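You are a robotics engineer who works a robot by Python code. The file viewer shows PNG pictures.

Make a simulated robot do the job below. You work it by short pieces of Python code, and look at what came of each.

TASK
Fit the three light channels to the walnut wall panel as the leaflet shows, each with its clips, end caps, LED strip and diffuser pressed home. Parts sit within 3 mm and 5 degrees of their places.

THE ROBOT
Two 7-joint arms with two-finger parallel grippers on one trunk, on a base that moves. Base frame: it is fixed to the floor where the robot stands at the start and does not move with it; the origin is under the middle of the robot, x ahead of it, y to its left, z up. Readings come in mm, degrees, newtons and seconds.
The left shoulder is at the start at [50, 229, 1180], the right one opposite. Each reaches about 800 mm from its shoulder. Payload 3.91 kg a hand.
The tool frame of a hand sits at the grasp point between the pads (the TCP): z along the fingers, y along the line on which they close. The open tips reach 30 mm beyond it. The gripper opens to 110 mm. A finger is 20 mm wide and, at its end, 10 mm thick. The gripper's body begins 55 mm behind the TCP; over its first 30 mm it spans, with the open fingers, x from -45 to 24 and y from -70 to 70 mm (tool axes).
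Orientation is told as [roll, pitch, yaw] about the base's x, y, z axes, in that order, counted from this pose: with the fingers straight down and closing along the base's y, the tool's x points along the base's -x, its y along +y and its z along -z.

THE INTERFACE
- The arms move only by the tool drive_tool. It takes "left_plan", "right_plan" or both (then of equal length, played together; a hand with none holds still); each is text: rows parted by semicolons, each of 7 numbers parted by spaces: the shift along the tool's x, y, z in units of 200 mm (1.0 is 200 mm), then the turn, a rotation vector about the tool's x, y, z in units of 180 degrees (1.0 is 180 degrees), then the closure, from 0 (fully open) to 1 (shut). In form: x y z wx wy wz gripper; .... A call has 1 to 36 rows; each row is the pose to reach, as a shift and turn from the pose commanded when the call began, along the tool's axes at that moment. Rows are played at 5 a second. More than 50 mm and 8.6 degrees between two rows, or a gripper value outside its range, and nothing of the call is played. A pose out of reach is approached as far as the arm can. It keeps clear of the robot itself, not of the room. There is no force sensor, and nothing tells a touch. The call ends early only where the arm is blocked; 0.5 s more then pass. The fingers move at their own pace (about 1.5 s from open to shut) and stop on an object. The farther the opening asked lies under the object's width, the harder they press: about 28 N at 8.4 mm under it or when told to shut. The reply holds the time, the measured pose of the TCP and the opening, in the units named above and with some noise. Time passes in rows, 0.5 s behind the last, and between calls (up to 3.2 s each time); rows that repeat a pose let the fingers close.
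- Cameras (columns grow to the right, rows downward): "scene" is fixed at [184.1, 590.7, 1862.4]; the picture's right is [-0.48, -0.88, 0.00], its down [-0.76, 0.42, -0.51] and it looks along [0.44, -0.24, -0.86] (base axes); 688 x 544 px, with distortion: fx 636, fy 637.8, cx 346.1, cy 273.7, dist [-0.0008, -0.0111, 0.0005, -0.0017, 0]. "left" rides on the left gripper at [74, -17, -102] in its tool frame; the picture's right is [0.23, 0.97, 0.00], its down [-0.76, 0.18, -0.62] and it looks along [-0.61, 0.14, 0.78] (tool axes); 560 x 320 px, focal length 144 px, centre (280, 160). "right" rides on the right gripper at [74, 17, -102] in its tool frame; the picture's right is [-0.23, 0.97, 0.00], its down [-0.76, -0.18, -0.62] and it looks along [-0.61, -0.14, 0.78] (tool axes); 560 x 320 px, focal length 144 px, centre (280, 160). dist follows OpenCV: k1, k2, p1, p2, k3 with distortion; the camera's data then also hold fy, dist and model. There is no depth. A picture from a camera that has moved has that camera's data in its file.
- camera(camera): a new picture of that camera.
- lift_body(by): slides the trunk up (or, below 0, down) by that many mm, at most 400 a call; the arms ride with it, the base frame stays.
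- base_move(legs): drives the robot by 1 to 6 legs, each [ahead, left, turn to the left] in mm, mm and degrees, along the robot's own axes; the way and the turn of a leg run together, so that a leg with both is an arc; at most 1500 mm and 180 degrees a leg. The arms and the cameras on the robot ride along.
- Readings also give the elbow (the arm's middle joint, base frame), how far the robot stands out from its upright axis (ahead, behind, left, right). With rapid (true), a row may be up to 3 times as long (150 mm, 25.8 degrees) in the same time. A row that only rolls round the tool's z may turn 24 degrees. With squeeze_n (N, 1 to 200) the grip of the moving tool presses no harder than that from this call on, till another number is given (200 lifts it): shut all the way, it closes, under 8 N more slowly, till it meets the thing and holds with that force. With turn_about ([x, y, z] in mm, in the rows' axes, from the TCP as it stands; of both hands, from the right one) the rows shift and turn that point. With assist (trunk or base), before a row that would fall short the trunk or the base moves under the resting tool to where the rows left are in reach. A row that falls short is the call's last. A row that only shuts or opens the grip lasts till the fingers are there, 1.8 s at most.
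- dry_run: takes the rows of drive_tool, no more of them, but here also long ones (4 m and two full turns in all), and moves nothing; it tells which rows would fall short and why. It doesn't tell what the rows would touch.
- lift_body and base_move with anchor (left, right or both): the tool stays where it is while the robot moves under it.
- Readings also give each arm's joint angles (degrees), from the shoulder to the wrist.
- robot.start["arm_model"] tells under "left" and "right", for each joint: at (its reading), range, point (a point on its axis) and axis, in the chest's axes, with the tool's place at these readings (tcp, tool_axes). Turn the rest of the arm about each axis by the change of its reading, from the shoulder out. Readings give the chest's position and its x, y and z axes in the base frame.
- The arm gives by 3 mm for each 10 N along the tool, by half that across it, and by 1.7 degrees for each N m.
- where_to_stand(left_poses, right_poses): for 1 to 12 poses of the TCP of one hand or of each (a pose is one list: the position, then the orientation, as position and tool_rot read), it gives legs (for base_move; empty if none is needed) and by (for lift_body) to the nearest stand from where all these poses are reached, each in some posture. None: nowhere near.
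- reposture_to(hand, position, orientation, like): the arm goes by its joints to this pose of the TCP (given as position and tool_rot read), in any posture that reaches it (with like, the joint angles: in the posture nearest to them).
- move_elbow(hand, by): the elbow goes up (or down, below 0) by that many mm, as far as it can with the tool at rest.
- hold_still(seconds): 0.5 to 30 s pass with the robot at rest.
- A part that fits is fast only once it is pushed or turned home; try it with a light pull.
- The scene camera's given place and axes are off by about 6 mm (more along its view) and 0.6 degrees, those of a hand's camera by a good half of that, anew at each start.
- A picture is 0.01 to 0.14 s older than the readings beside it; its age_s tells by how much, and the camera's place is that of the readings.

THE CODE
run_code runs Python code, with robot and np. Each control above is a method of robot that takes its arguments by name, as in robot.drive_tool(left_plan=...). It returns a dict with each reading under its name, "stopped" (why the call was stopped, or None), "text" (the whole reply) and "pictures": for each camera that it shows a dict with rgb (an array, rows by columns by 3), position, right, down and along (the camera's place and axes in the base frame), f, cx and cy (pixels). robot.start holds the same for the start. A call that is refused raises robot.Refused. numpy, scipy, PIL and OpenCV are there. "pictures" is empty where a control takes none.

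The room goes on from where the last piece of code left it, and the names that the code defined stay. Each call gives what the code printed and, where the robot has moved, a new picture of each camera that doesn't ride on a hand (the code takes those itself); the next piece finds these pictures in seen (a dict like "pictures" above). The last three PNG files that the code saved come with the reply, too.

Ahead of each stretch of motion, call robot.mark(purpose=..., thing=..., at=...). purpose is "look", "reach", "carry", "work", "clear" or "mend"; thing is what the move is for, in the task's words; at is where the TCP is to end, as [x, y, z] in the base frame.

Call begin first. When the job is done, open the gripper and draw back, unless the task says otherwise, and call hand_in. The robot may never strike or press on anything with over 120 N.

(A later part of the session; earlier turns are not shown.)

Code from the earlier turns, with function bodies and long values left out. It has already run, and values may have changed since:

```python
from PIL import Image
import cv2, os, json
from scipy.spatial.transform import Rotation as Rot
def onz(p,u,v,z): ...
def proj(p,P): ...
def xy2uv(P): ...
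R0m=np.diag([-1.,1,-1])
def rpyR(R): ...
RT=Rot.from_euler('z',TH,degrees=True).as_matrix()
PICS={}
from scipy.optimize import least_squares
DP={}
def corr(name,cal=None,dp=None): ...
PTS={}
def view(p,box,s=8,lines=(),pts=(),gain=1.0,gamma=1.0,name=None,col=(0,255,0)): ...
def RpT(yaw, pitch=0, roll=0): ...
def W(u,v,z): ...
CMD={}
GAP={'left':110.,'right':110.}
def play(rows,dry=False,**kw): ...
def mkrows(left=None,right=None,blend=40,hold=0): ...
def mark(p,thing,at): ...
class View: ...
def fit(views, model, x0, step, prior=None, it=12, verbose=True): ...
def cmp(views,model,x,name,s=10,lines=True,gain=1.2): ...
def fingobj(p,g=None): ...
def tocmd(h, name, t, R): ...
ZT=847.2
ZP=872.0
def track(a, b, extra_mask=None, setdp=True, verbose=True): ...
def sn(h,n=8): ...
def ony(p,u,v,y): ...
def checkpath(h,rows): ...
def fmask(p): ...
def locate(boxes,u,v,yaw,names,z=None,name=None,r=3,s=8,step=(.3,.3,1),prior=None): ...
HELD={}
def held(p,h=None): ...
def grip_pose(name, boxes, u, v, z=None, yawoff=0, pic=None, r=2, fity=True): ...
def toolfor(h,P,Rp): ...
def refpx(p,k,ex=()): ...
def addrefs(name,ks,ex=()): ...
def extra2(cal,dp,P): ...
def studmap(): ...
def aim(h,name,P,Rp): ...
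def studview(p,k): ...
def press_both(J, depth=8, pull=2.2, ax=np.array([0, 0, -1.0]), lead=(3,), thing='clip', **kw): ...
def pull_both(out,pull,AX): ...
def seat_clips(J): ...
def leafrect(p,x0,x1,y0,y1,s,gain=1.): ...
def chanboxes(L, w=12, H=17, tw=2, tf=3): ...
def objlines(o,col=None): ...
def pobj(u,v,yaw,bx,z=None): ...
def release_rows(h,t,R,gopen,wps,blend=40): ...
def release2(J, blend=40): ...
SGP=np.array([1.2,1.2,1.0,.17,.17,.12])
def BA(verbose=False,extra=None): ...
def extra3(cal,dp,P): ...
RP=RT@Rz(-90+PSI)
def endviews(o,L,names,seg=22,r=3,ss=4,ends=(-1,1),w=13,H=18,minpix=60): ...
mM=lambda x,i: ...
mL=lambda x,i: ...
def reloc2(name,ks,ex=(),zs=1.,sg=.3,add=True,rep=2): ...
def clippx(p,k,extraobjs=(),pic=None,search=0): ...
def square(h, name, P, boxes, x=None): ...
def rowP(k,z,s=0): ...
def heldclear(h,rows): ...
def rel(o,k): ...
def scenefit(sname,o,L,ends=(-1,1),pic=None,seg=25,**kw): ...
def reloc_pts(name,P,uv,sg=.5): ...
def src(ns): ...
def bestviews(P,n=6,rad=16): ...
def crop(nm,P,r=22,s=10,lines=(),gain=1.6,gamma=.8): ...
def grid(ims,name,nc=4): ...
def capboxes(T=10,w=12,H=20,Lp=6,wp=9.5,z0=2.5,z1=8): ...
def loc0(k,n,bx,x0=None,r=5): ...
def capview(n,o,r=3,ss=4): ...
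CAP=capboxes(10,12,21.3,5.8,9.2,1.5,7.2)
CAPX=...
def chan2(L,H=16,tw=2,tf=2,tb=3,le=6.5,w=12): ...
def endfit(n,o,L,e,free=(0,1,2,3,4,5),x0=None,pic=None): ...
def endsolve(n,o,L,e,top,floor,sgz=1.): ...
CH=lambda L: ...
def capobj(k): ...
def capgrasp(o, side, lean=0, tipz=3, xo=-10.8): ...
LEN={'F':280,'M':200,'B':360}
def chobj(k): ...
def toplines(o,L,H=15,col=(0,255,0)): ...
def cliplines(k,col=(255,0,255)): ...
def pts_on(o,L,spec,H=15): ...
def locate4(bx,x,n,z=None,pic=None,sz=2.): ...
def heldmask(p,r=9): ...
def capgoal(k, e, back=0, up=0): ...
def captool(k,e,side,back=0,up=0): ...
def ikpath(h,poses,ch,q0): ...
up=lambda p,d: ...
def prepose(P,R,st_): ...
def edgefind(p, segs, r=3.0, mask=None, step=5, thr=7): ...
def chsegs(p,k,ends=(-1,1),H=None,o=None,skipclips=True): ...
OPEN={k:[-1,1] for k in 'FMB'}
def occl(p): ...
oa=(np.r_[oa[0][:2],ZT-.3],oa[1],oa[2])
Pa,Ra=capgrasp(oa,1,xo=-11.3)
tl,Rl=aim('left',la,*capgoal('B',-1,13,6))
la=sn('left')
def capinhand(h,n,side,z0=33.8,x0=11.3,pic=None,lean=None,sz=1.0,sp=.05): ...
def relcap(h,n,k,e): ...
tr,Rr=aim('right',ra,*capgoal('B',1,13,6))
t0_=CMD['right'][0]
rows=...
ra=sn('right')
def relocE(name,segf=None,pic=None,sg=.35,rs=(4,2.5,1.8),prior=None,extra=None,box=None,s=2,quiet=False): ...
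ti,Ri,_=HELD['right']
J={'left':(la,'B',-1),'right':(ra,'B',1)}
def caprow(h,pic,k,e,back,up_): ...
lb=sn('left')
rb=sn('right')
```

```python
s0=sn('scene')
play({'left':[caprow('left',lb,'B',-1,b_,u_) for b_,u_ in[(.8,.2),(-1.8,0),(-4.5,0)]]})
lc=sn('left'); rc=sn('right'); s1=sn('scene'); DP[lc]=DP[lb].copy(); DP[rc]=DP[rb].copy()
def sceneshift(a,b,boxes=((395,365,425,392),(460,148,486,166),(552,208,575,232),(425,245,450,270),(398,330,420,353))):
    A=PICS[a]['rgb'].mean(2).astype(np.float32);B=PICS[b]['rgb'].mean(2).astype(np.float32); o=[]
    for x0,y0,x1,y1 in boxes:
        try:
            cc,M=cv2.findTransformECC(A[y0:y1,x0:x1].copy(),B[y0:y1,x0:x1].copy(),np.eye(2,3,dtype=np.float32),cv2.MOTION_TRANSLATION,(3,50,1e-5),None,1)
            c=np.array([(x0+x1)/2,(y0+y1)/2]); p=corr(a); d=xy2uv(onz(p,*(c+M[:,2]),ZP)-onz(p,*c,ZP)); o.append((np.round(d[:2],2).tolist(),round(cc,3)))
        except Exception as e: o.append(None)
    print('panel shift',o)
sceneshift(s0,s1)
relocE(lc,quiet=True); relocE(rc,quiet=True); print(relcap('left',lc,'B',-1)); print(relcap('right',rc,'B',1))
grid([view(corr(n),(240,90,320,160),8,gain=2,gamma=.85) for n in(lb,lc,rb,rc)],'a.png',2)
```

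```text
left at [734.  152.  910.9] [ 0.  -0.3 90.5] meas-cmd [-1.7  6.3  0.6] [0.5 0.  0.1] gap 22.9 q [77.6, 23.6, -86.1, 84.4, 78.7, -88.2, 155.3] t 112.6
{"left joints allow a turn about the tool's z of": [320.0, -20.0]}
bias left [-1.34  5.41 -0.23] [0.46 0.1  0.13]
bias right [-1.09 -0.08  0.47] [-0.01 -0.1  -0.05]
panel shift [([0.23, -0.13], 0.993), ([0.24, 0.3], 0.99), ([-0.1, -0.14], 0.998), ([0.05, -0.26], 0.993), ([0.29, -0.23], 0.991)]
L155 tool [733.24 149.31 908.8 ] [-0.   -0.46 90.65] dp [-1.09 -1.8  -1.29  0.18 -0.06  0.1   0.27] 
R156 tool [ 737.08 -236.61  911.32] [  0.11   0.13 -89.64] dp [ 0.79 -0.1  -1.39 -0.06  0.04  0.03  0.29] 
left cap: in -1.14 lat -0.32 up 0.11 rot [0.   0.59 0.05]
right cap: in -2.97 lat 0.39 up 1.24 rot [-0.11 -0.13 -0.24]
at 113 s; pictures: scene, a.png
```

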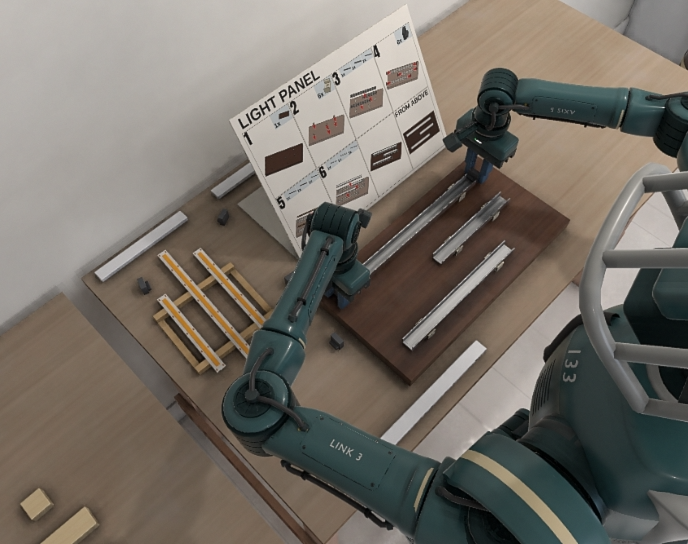

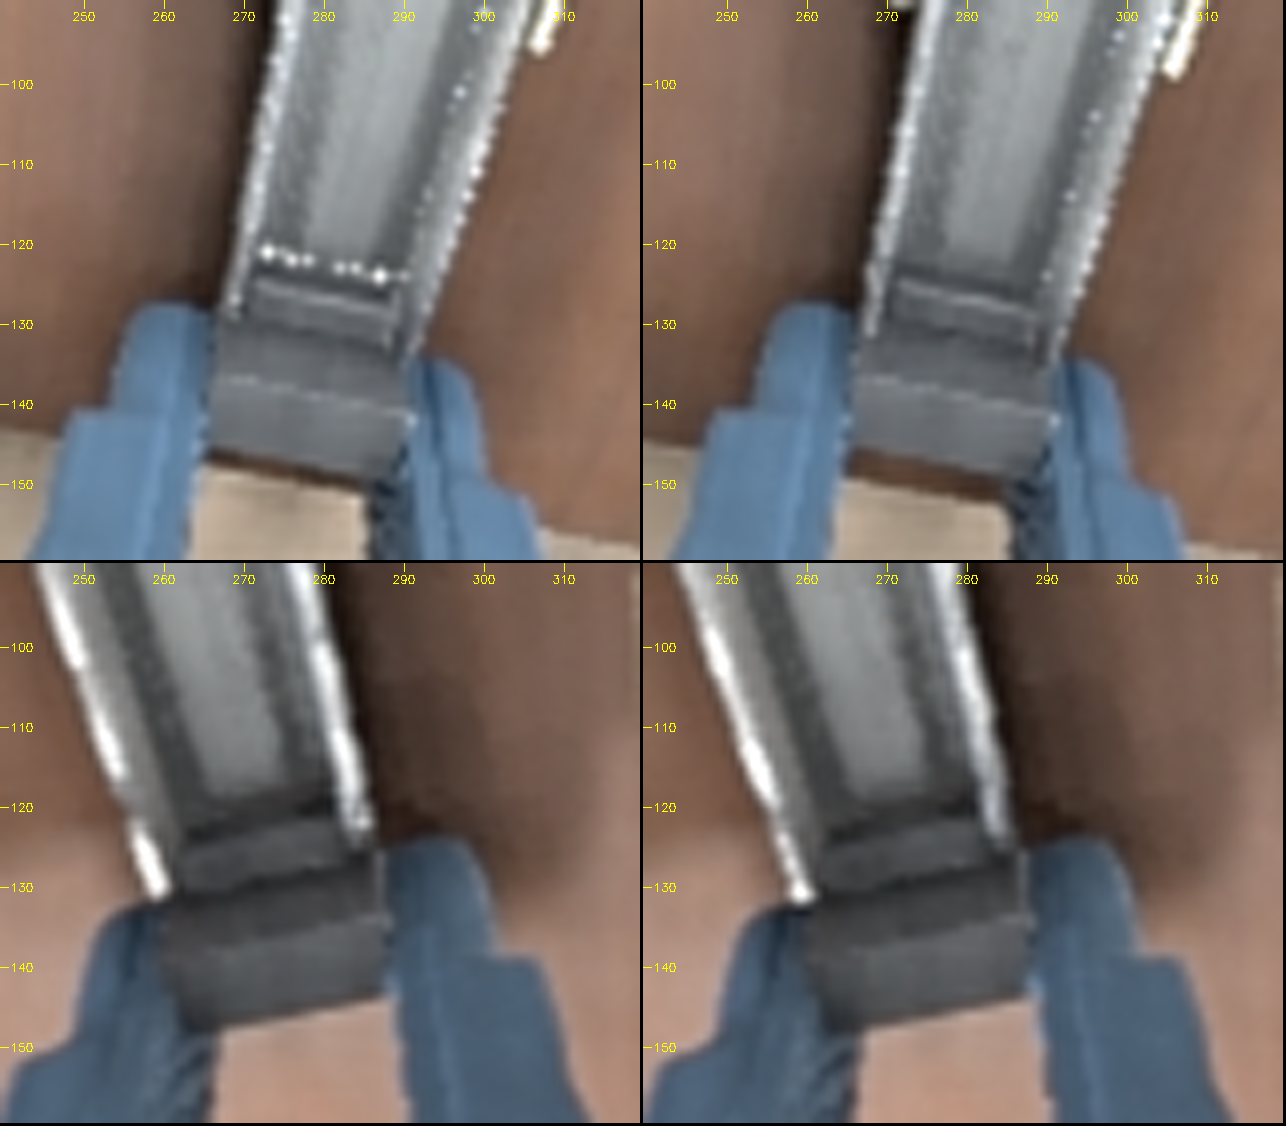

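```python
play({'right':[caprow('right',rc,'B',1,b_,u_) for b_,u_ in[(1.0,.2),(-1.5,0),(-4.0,0)]]})
ld=sn('left'); rd=sn('right'); s2=sn('scene'); DP[ld]=DP[lc].copy(); DP[rd]=DP[rc].copy(); sceneshift(s0,s2)
relocE(ld,quiet=True); relocE(rd,quiet=True); print(relcap('left',ld,'B',-1)); print(relcap('right',rd,'B',1))
track(lc,ld,heldmask(corr(lc)),setdp=False)
def caplines(p): 
    o=held(p); P=lambda x,y,z:o[0]+o[1]@[x,y,z]
    return [(P(0,-12,15),P(0,12,15),(255,0,0)),(P(0,-12,21.3),P(0,12,21.3),(255,0,0)),(P(-10,-12,21.3),P(-10,12,21.3),(255,0,0))]
grid([view(corr(n),(250,105,305,155),13,gain=2,gamma=.85) for n in(ld,rd)]+[view(corr(n),(250,105,305,155),13,caplines(corr(n))+toplines(chobj('B'),360),gain=2,gamma=.85) for n in(ld,rd)],'a.png',2)
```

```text
right at [ 737.5 -235.8  912.8] [  0.1  -0.5 -89.6] meas-cmd [-0.3 -6.4  1.8] [-0.6 -0.2 -0.2] gap 23.3 q [78.0, 47.6, -85.2, 80.6, -97.7, 84.7, -61.5] t 113.4
{"right joints allow a turn about the tool's z of": [230.0, -110.0]}
bias left [-1.35  5.16 -0.11] [0.56 0.1  0.25]
bias right [-0.49 -5.02  0.6 ] [-0.51 -0.2  -0.27]
panel shift [([0.45, -0.17], 0.982), ([-1.48, 5.56], 0.959), ([-0.18, -0.15], 0.995), ([0.18, -0.27], 0.99), ([0.38, -0.36], 0.985)]
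L158 tool [733.15 149.3  908.84] [-0.01 -0.55 90.74] dp [-1.17 -1.56 -1.37  0.17 -0.06  0.07  0.28] 
R159 tool [ 737.37 -235.    909.73] [  0.02  -0.43 -89.07] dp [ 0.05 -0.6  -1.88  0.    0.12  0.58  0.31] 
left cap: in -1.18 lat -0.38 up 0.14 rot [0.01 0.68 0.14]
right cap: in -1.71 lat 0.24 up -0.44 rot [-0.03  0.44  0.33]
 track L155 -> L158 n 159 med 0.16 moved [ 0.03 -0.17  0.09] rot [ 0.08 -0.05 -0.03] tool [733.27 149.14 908.89] tool-cmd [-2.4   3.44 -1.43]
at 113 s; pictures: scene, a.png
```

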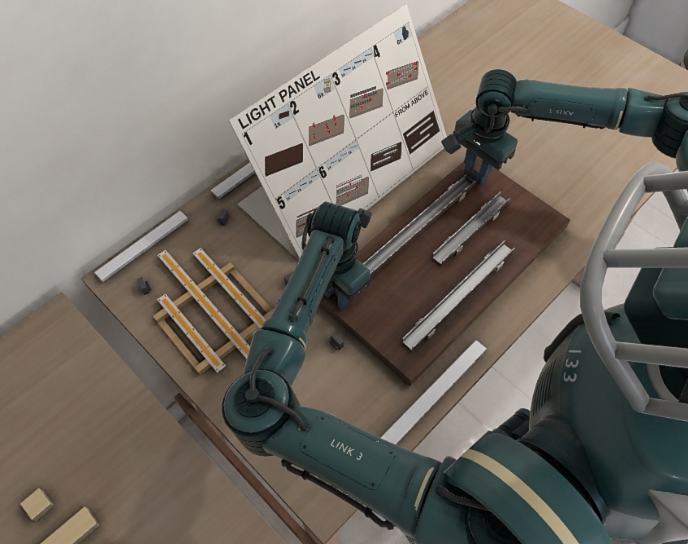

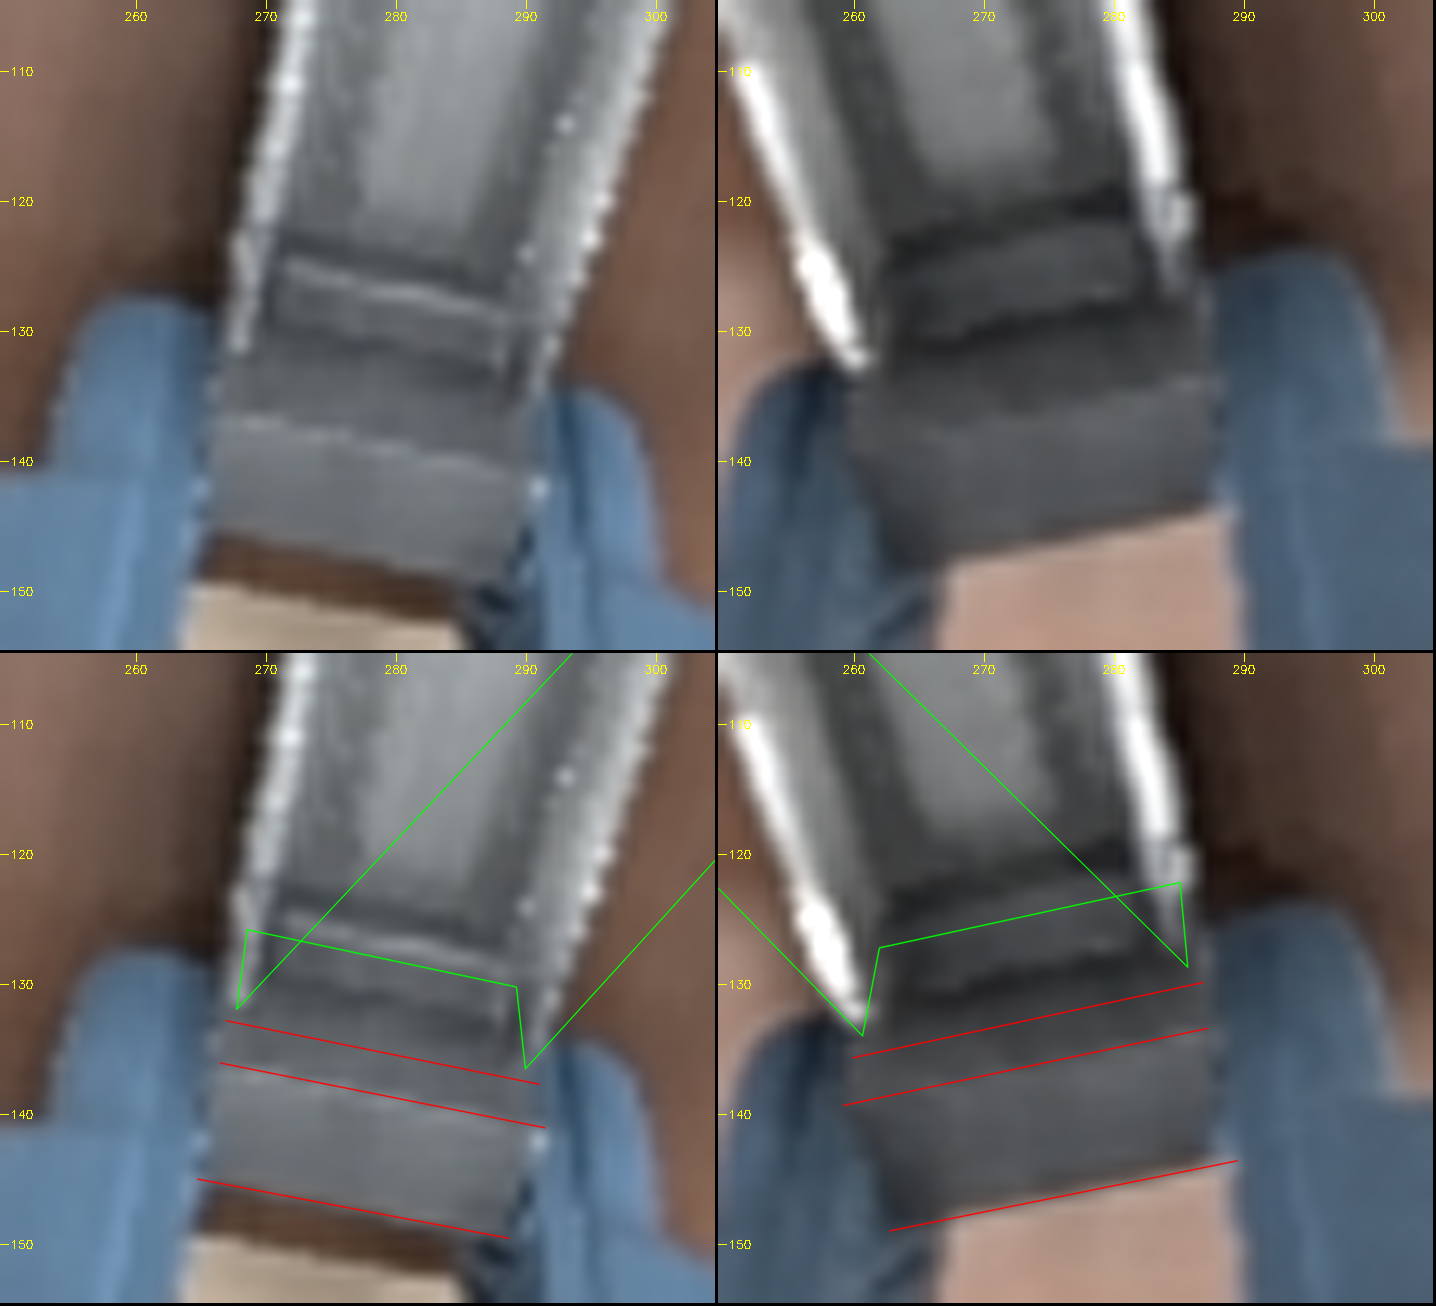

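```python
play({'left':[caprow('left',lb,'B',-1,b_,0.1) for b_ in(0,2.4)],'right':[caprow('right',rc,'B',1,b_,0) for b_ in(.4,2.8)]})
le_=sn('left'); re_=sn('right'); DP[le_]=DP[ld].copy(); DP[re_]=DP[rd].copy()
def capmove(h,a,b):
    track(a,b,heldmask(corr(a)),verbose=True); d=held(corr(b),h)[0]-held(corr(a),h)[0]; d=held(corr(a),h)[1].T@d; print('  cap moved in/lat/up',d.round(2)); return d
capmove('left',ld,le_); capmove('right',rd,re_)
relocE(le_,quiet=True); relocE(re_,quiet=True); print(relcap('left',le_,'B',-1)); print(relcap('right',re_,'B',1))
grid([view(corr(n),(250,105,305,155),11,gain=2,gamma=.85) for n in(ld,le_,rd,re_)],'a.png',2)
```

```text
left at [734.  152.2 910.8] [ 0.   0.1 90.6] meas-cmd [-1.6 -0.4  0.4] [0.1 0.  0.2] gap 22.9 q [77.4, 24.1, -85.8, 84.7, 78.7, -87.7, 155.1] t 114.2
right at [ 737.7 -236.2  912.7] [ -0.1   0.1 -89.6] meas-cmd [-0.2  0.   1.7] [ 0.   0.  -0.2] gap 23.3 q [78.0, 47.6, -85.1, 80.3, -97.3, 84.7, -62.0] t 114.2
{"left joints allow a turn about the tool's z of": [320.0, -20.0], "right joints allow a turn about the tool's z of": [230.0, -110.0]}
bias left [-1.66 -1.15  0.56] [-0.01  0.03  0.13]
bias right [-0.96  1.62  1.06] [ 0.05 -0.01 -0.19]
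 track L158 -> L161 n 149 med 0.23 moved [-0.1   0.37 -0.06] rot [-0.61 -0.04 -0.11] tool [733.05 149.67 908.78] tool-cmd [-2.55 -2.93 -1.64]
  cap moved in/lat/up [-0.02 -0.1   0.06]
 track R159 -> R162 n 103 med 0.44 moved [ 0.2  -0.28 -0.12] rot [0.44 0.17 0.11] tool [ 737.57 -235.28  909.62] tool-cmd [-0.31  0.91 -1.4 ]
  cap moved in/lat/up [-0.01 -0.08 -0.03]
L161 tool [733.07 150.05 908.84] [-0.08  0.07 90.63] dp [-0.87 -1.4  -2.14  0.13 -0.07  0.09  0.26] 
R162 tool [ 737.46 -235.49  909.38] [ -0.18   0.11 -88.98] dp [ 0.54 -0.93 -2.7  -0.02  0.13  0.58  0.31] 
left cap: in -1.57 lat -0.44 up 0.25 rot [0.08 0.06 0.03]
right cap: in -1.87 lat 0.30 up -0.70 rot [ 0.18 -0.1   0.42]
at 114 s; pictures: scene, a.png
```

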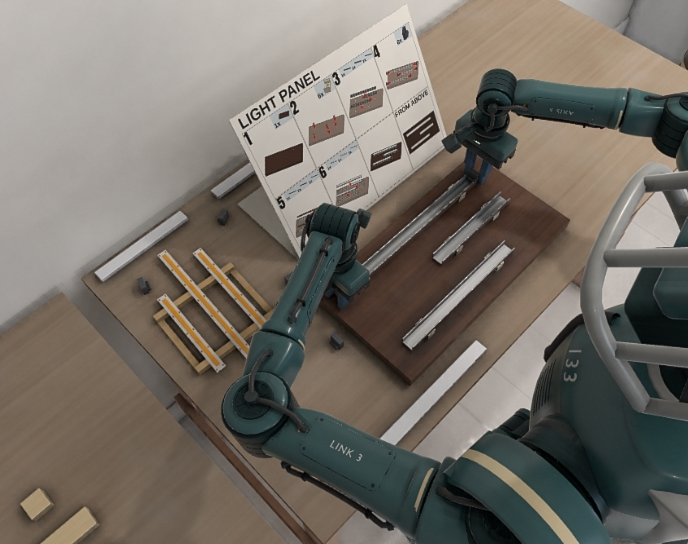

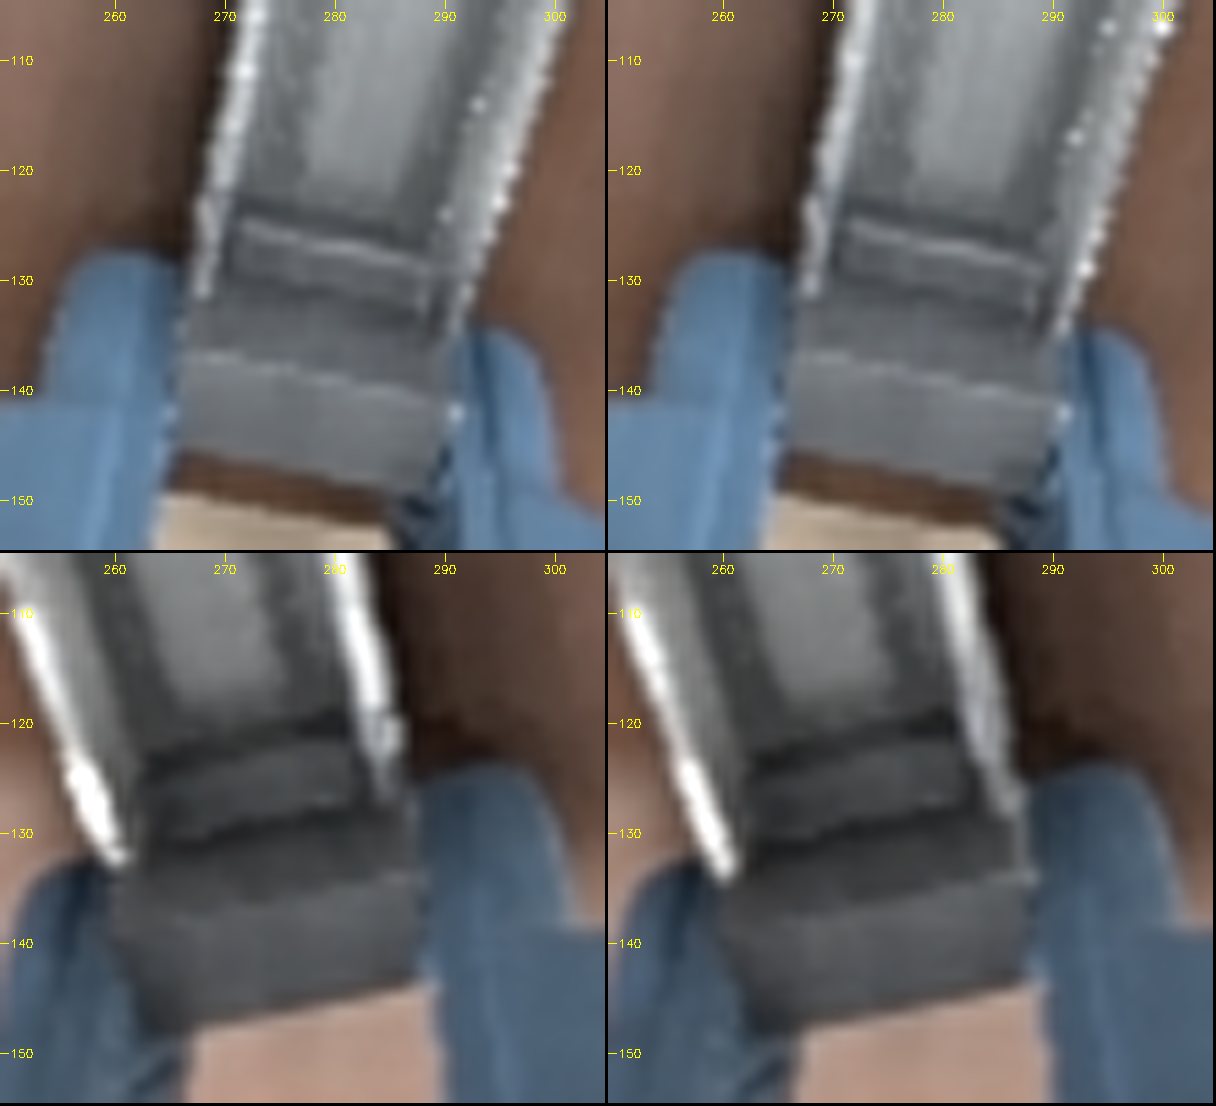

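```python
tl,Rl,_=caprow('left',lb,'B',-1,1.4,.1); tr,Rr,_=caprow('right',rc,'B',1,1.9,0)
Pd,Rd=capgrasp(capobj('d'),-1,xo=-11.3); td,Rd=tocmd('left',le_,Pd,Rd)
wl=[(tl+[0,0,36],Rl,40,20),(td+W(-35,5,62),RpT(25),36),(td+[0,0,32],Rd,36,25)]
wr=[(tr+[0,0,40],Rr,40,20),(W(590,-300,1000),RpT(-75),40)]
rows=release2({'left':(tl,Rl,40,wl),'right':(tr,Rr,40,wr)},blend=18)
checkpath('left',rows['left']); checkpath('right',rows['right']); print(len(rows['left']))
mark('reach','end cap',Pd+[0,0,32]); play(rows); HELD['left']=HELD['right']=None; OPEN['B']=[]
la=sn('left'); ra=sn('right'); sc=sn('scene')
od=locate4(CAP,CAPX['d'],la,pic='c.png',sz=1.)
def capo(k,e,back=0,up=0): return (*capgoal(k,e,back,up),CAP)
Lc=objlines(capo('B',-1))+objlines(capo('B',1))
grid([view(corr(la),(150,0,430,180),3),view(corr(ra),(280,0,560,180),3),view(corr(sc),(320,270,365,310),14),view(corr(sc),(455,155,500,195),14)],'a.png',2)
```

```text
left path clearance {'leaf': 31, 'wall': 243, 'low': 33} ik err 0.0 q end [ 80.  16. -86.  56.  82. -86.  38.]
right path clearance {'leaf': 82, 'wall': 329, 'low': 34} ik err 0.0 q end [ 87.  79. -85. 113. -89.  93. -75.]
17
left at [827.4 177.9 915.6] [-0.2  0.1 -7.1] meas-cmd [0.5 1.8 1.8] [-0.1  0.1 -0.1] gap 36.1 q [80.4, 16.5, -86.8, 56.8, 82.4, -85.3, 37.4] t 118.2
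right at [ 589.2 -301.4 1001. ] [  0.   -0.2 -75.2] meas-cmd [-0.8 -1.4  1. ] [-0.2 -0.1 -0.2] gap 39.7 q [82.2, 78.6, -79.3, 113.3, -90.4, 93.5, -74.4] t 118.2
{"left joints allow a turn about the tool's z of": [210.0, -130.0], "right joints allow a turn about the tool's z of": [240.0, -90.0]}
bias left [-0.27  0.93  0.58] [-0.12  0.06 -0.08]
bias right [-1.03  0.07  0.33] [-0.2  -0.04 -0.25]
fit [836.99 173.02  -5.46   1.63] rms 4.69 it 3
at 118 s; pictures: scene, c.png, a.png
```

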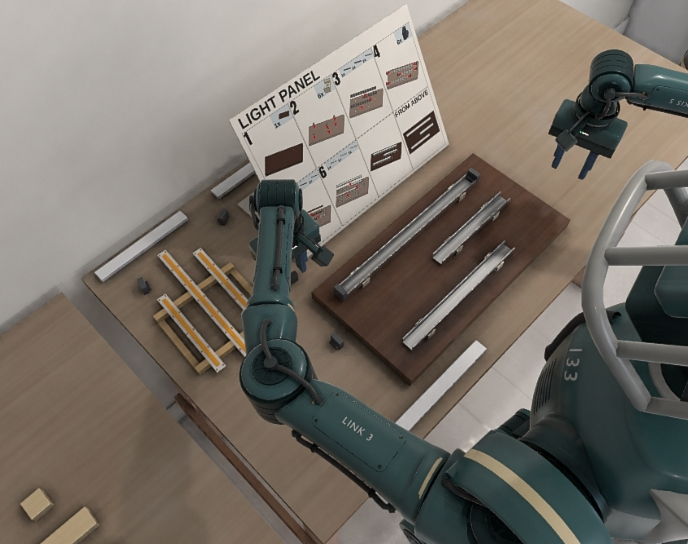

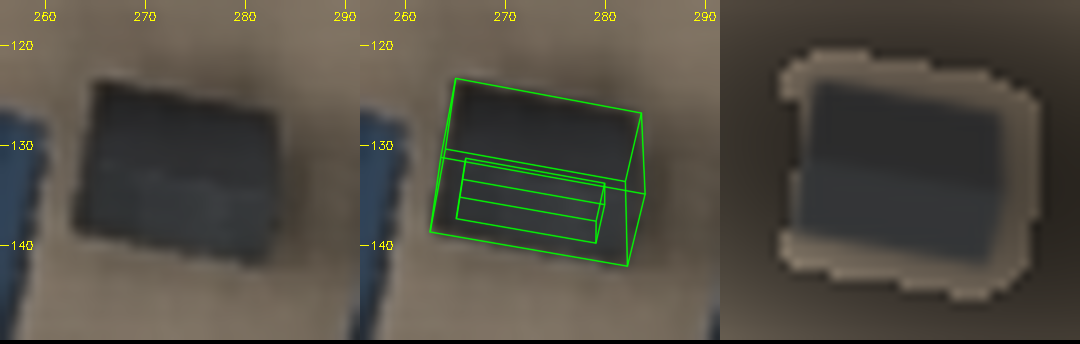

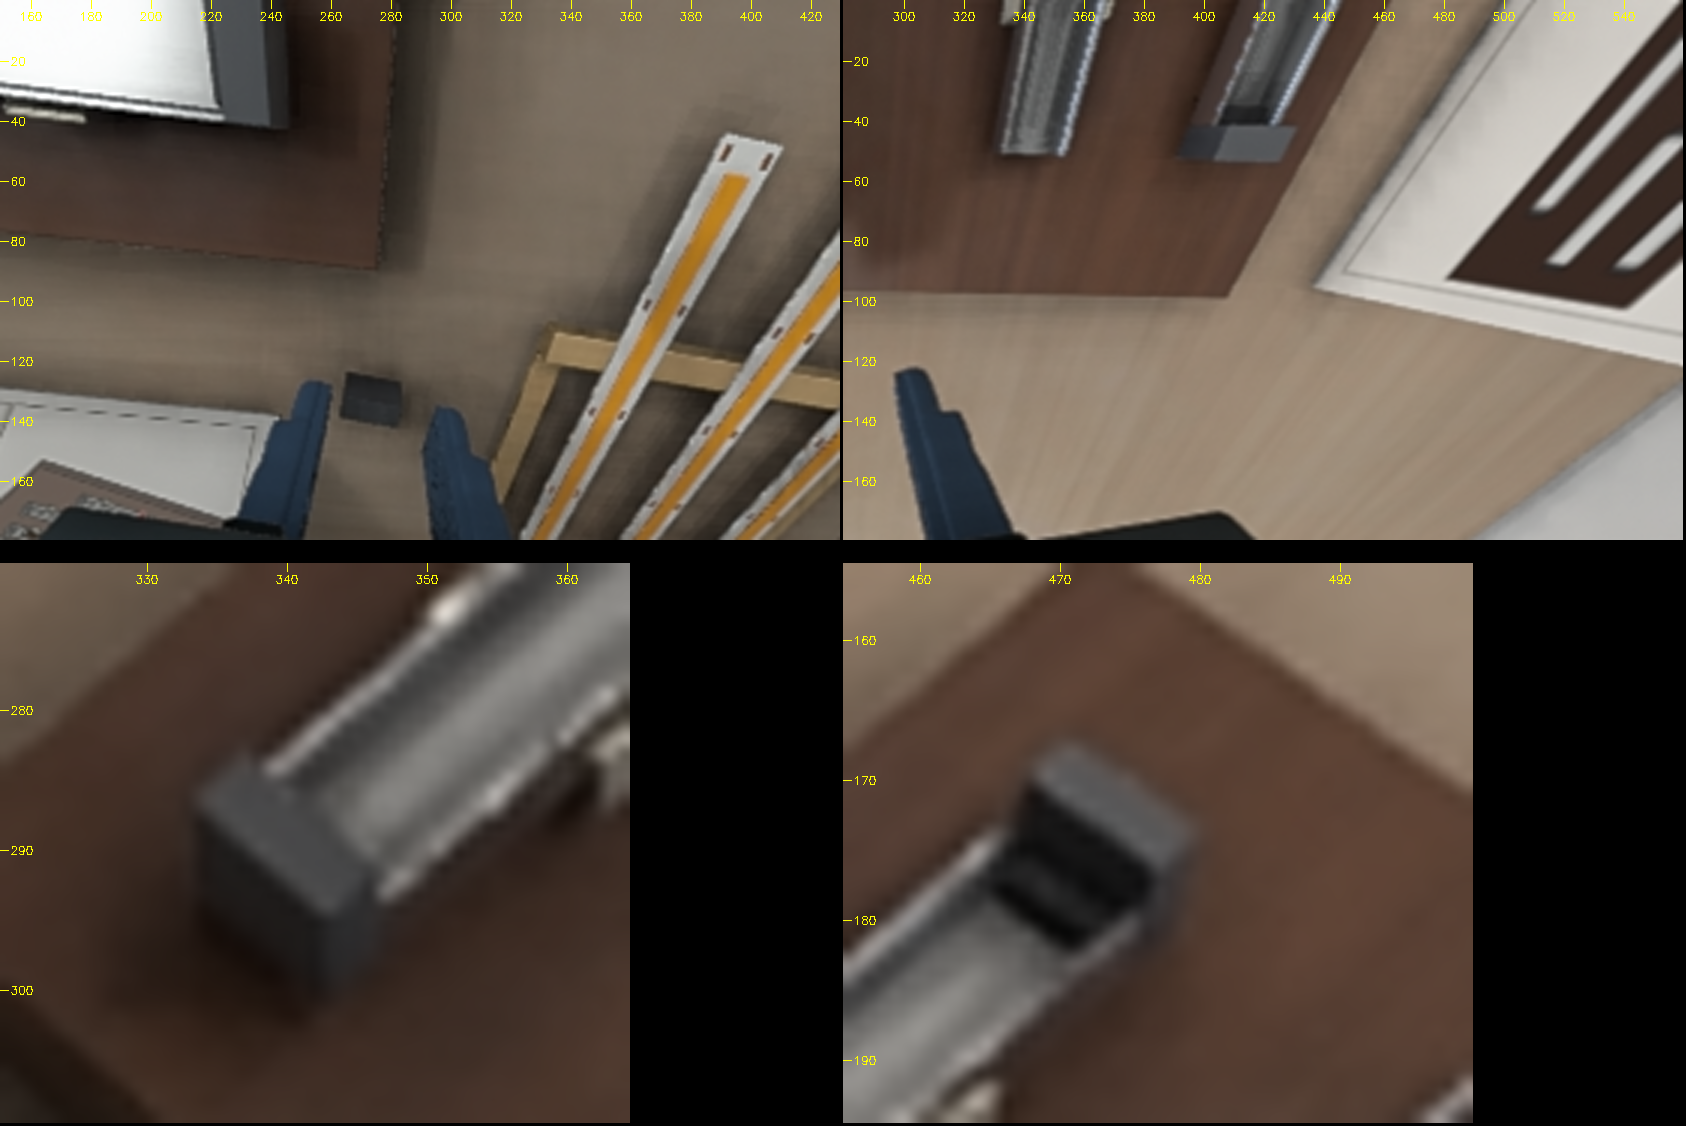

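```python
relocE(ra); 
p=corr(ra); print(xy2uv(np.array(p['position'])))
def tl2(k): 
    o=chobj(k); L=LEN[k]; P=lambda x,y,z:o[0]+o[1]@[x,y,z]
    return [(P(e*L/2,s*12,15),P(e*(L/2-25),s*12,15),(255,0,0)) for s in(-1,1) for e in(-1,1)]+[(P(e*L/2,s*12,0),P(e*(L/2-25),s*12,0),(255,0,0)) for s in(-1,1) for e in(-1,1)]
grid([view(p,(380,20,445,62),13,gain=1.8,gamma=.9),view(p,(380,20,445,62),13,Lc+tl2('B'),gain=1.8,gamma=.9),view(corr(la),(195,0,260,50),13,gain=1.3),view(corr(la),(195,0,260,50),13,Lc+tl2('B'),gain=1.3)],'a.png',2)
```

```text
R164 tool [ 590.06 -300.06 1000.32] [ -0.02  -0.23 -75.25] dp [ 1.09 -0.13 -0.01 -0.03 -0.01  0.    0.26] {'Bw-1': (5, 0.01), 'Bw1': (5, 0.13), 'Me1': (6, 0.0), 'Mw-1': (5, -0.02), 'Mw1': (5, -0.05)}
[ 590.01938981 -230.84052282 1092.04067448]
at 118 s; pictures: a.png
```

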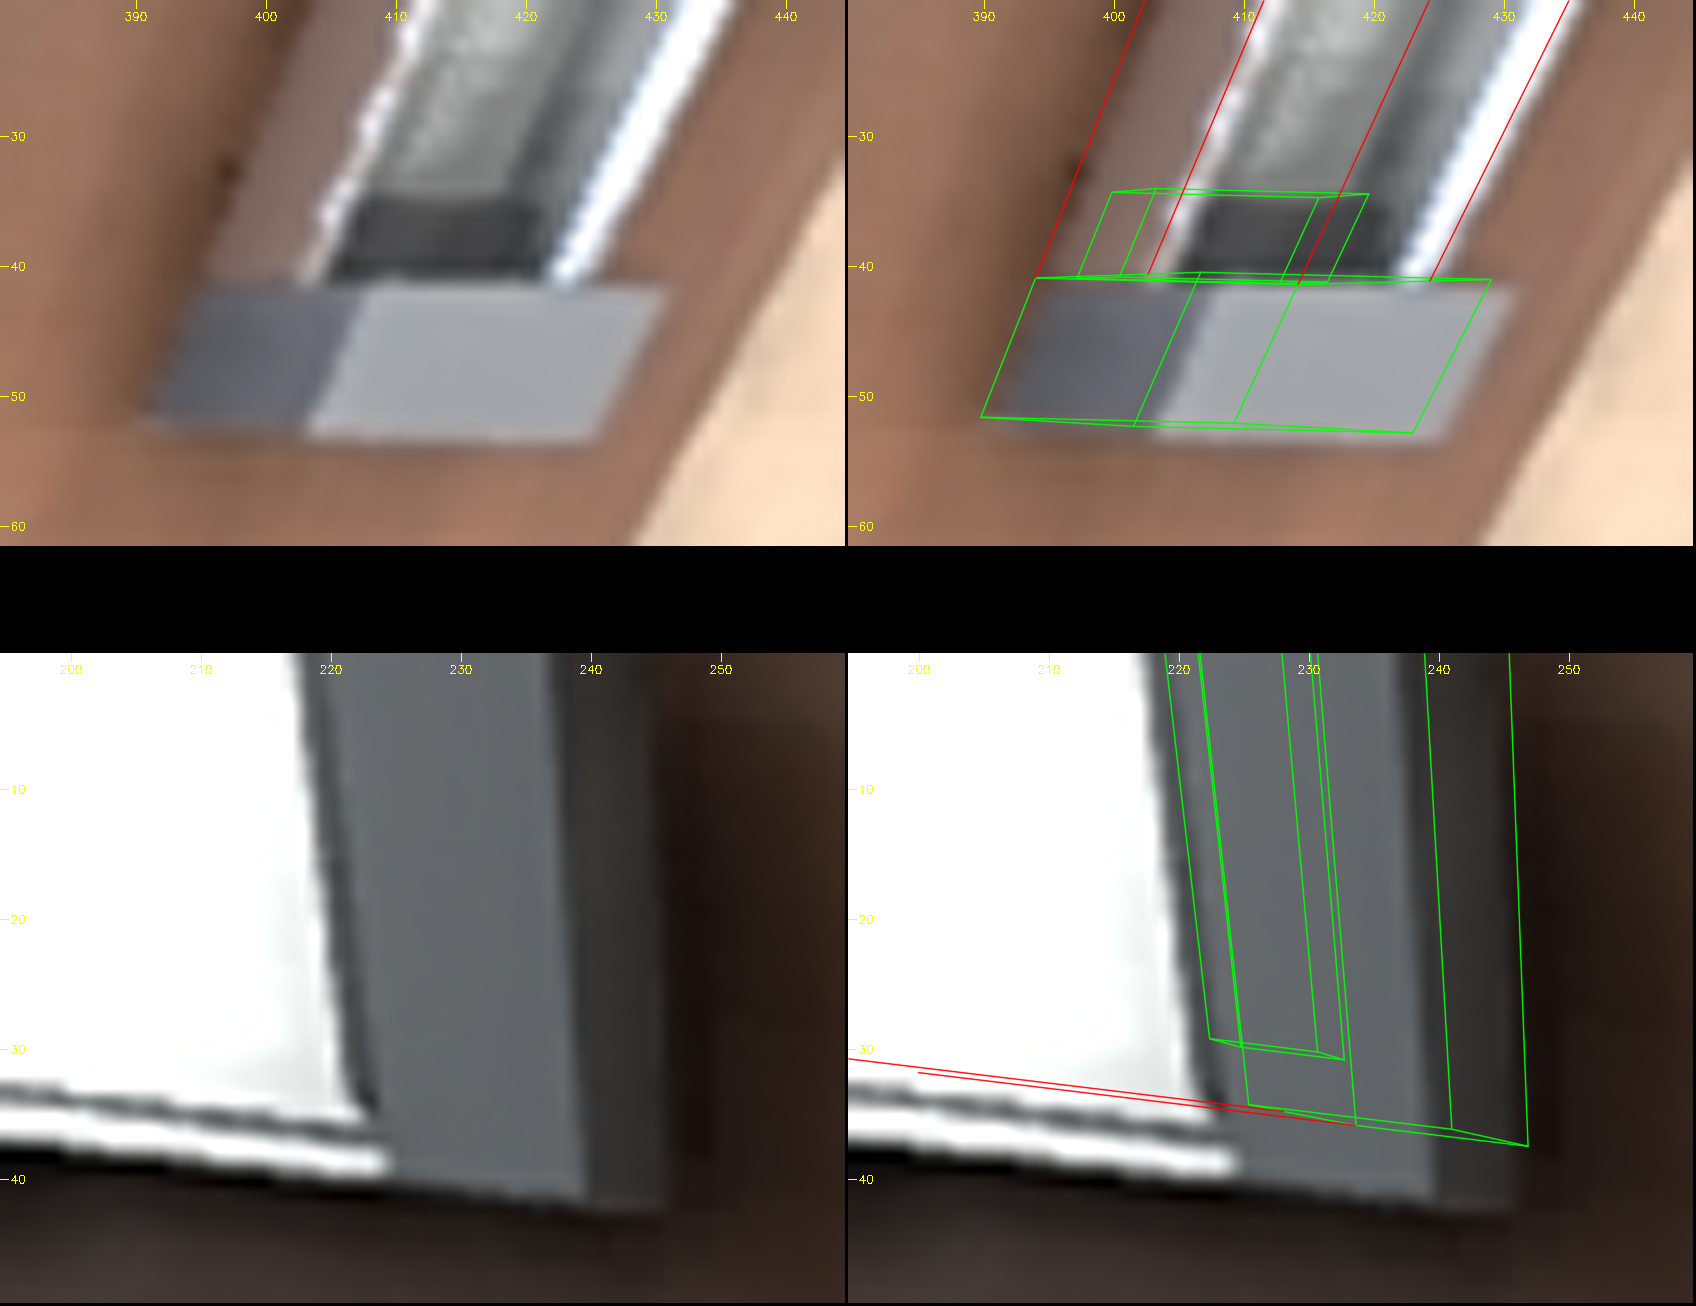

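```python
ZC=877.5; HC=14.0; FT=1.3
CH=lambda L:chanboxes(L,12,14,1.8,FT)
CAP=capboxes(10,12,21.7,5.8,9.2,1.3,7.2)
def chsegs(p,k,ends=(-1,1),H=None,o=None,skipclips=True):
    H=HC if H is None else H; o=chobj(k) if o is None else o; L=LEN[k]; P=lambda x,y,z:o[0]+o[1]@[x,y,z]; S=[]; c=abs((PTS[k+'L']-PTS[k+'R'])@RP[:,0])/2
    xs=[(-L/2+4,-c-16),(-c+16,c-16),(c+16,L/2-4)] if skipclips else [(-L/2+4,L/2-4)]
    for s in(-1,1):
        for a,b in xs: S.append((P(a,s*12,H),P(b,s*12,H),o[1]@[0,-s,0],k+'w%d'%s))
    cam=o[1].T@(p['position']-o[0])
    for e in ends:
        vis=[-9,9]; sh=(abs(cam[1])-11)*(H-FT)/(cam[2]-FT)
        if e*cam[0]<L/2+30 and sh>0: vis=[-9,max(-7,9-sh)] if cam[1]>0 else [min(7,-9+sh),9]
        ys=np.linspace(vis[0],vis[1],4)
        for y0,y1 in zip(ys[:-1],ys[1:]): S.append((P(e*L/2,y0,FT),P(e*L/2,y1,FT),o[1]@[-e,0,0],k+'e%d'%e))
    return S
od=locate4(CAP,np.r_[xy2uv(od[0])[:2],-5.5],la,sz=.8)
Pd,Rd=capgrasp(od,-1,xo=-11.5); td,Rd=tocmd('left',la,Pd,Rd); print(xy2uv(td-CMD['left'][0]))
mark('reach','end cap',Pd)
rows=mkrows(left=[(td+[0,0,20],Rd,36,20),(td,Rd,36,12)],blend=8); rows['left']+=[(td,Rd,12)]; play(rows)
lb=sn('left'); capinhand('left',lb,-1,z0=33.2,pic='c.png',sz=.6)
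```

```text
fit [837.28 172.98  -5.75   0.88] rms 4.64 it 1
[ -0.80199117  -2.98953025 -33.28639336]
left at [826.3 173.5 881.3] [-0.1  0.  -5.8] meas-cmd [0.2 0.3 0.8] [-0.2  0.1 -0.1] gap 23.0 q [77.3, 14.7, -87.3, 54.0, 80.4, -82.3, 38.1] t 119.8
{"left joints allow a turn about the tool's z of": [210.0, -130.0]}
bias left [-0.19 -0.09  0.3 ] [-0.17  0.07 -0.12]
fit [-10.91   0.07  33.03   0.  ] rms 4.98 it 0
at 120 s; pictures: scene, c.png
```

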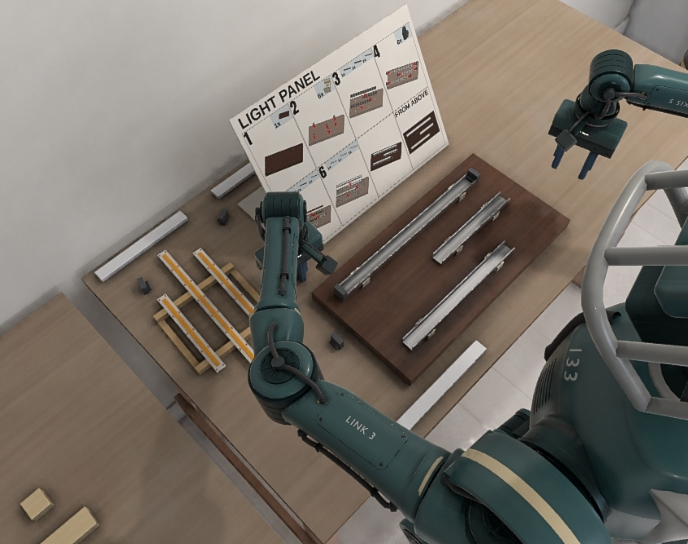

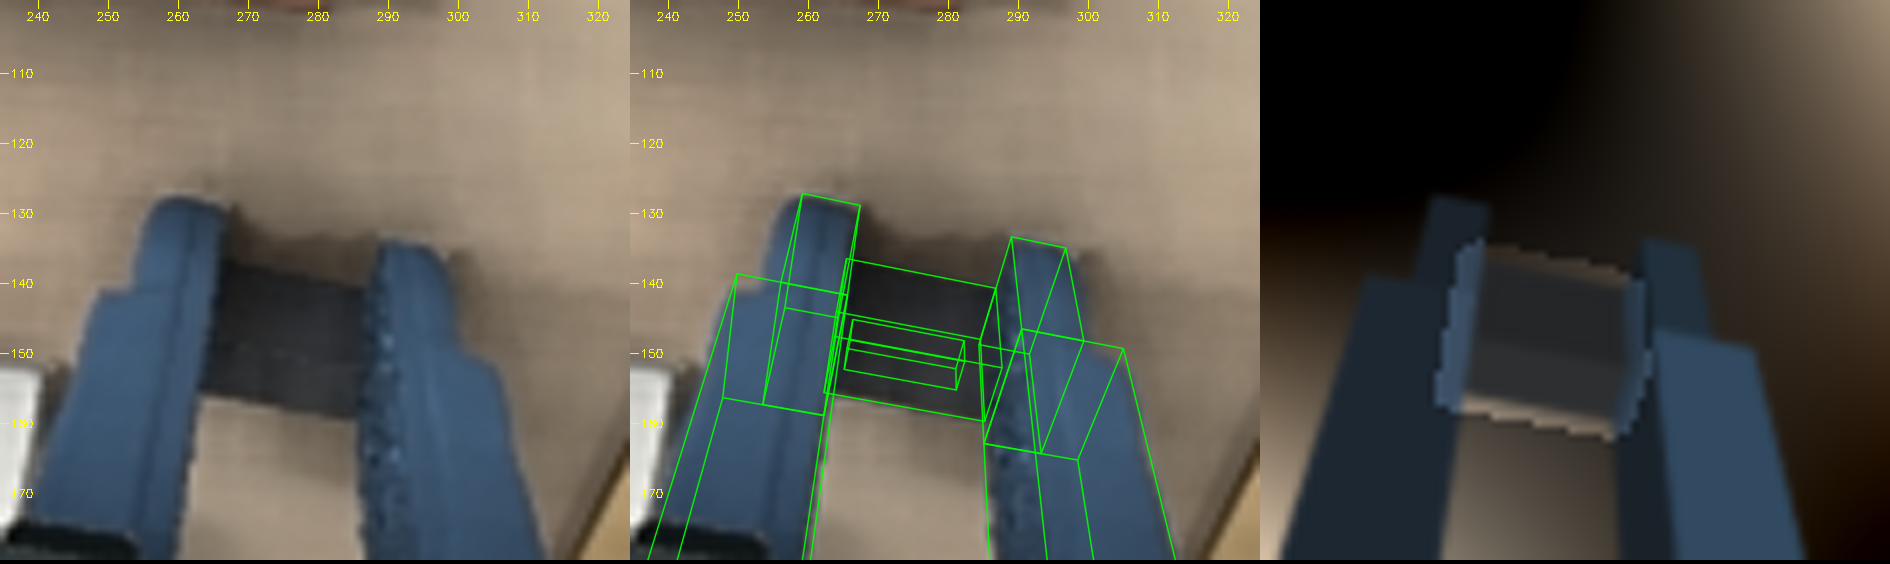

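```python
tl,Rl=aim('left',lb,*capgoal('F',-1,16,6)); t0_=CMD['left'][0]
mark('carry','end cap',tl)
rows=mkrows(left=[(t0_+[0,0,28],None,None,18),(t0_+W(-30,8,66),RpT(-18),None,35),(tl+W(25,14,30),Rl,None,42),(tl,Rl,None,18)],blend=25)
checkpath('left',rows['left']); print([np.round(xy2uv(r[0])).tolist() for r in rows['left']])
play(rows); la=sn('left')
relocE(la,pic='a.png',box=(130,60,430,220),s=5); print(relcap('left',la,'F',-1))
```

```text
left path clearance {'leaf': 28, 'wall': 244, 'low': 13} ik err 0.0 q end [ 78.  33. -93. 120.  77. -87.   3.]
[[826.0, 173.0, 890.0], [825.0, 174.0, 907.0], [809.0, 178.0, 930.0], [789.0, 180.0, 944.0], [770.0, 180.0, 946.0], [750.0, 179.0, 946.0], [730.0, 178.0, 946.0], [710.0, 177.0, 946.0], [690.0, 176.0, 946.0], [670.0, 175.0, 946.0], [650.0, 173.0, 946.0], [630.0, 172.0, 946.0], [612.0, 170.0, 943.0], [599.0, 166.0, 934.0], [588.0, 160.0, 922.0], [584.0, 157.0, 916.0]]
left at [583.8 157.4 918. ] [ -0.1  -0.1 -89.3] meas-cmd [0.1 0.1 1.8] [-0.3  0.2 -0. ] gap 23.0 q [80.4, 32.8, -93.6, 120.1, 78.6, -86.4, 2.9] t 123.4
{"left joints allow a turn about the tool's z of": [170.0, -180.0]}
bias left [-0.24  0.42  1.19] [-0.21  0.12 -0.04]
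L167 tool [582.4  157.74 918.14] [  0.01  -0.07 -89.33] dp [-1.07  0.02  0.72 -0.02 -0.06 -0.    0.4 ] {'Bw-1': (5, 0.05), 'Bw1': (5, -0.03), 'Fw1': (5, 0.06)}
left cap: in -16.51 lat -1.10 up 7.62 rot [ 0.01 -0.07  0.07]
at 123 s; pictures: scene, a.png
```

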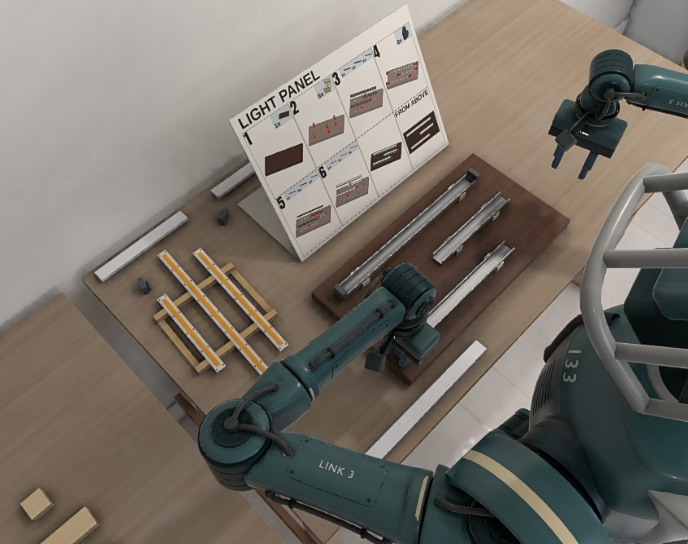

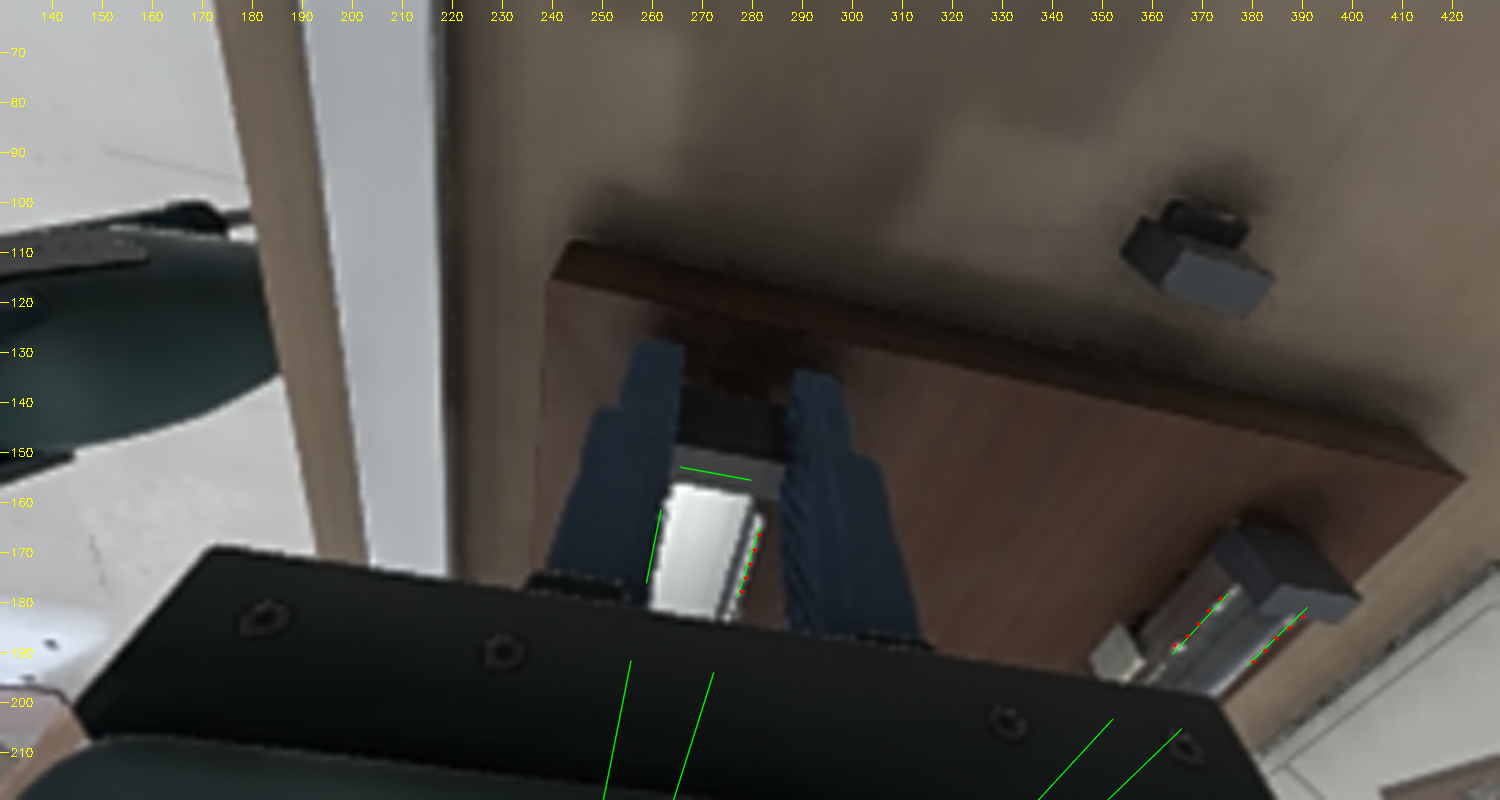

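```python
p=corr(la); PP=[PTS['pFL'],PTS['pFLb'],PTS['pBL'],rowP('F',ZC+HC,140)+RP@[0,11.1,0]]
Lc=objlines(capo('B',-1))+objlines(capobj('b'))+toplines(chobj('F'),280,14)
grid([view(p,(228,98,268,128),14,Lc,PP,gain=2),view(p,(400,135,440,165),14,Lc,PP,gain=2),view(p,(255,145,295,185),14,Lc,PP,gain=1.2),view(p,(365,158,410,190),14,Lc,PP,gain=2),view(p,(348,95,390,128),14,Lc,PP,gain=2),view(p,(255,145,295,185),14,gain=1.2)],'a.png',3)
```

```text
at 123 s; pictures: a.png
```

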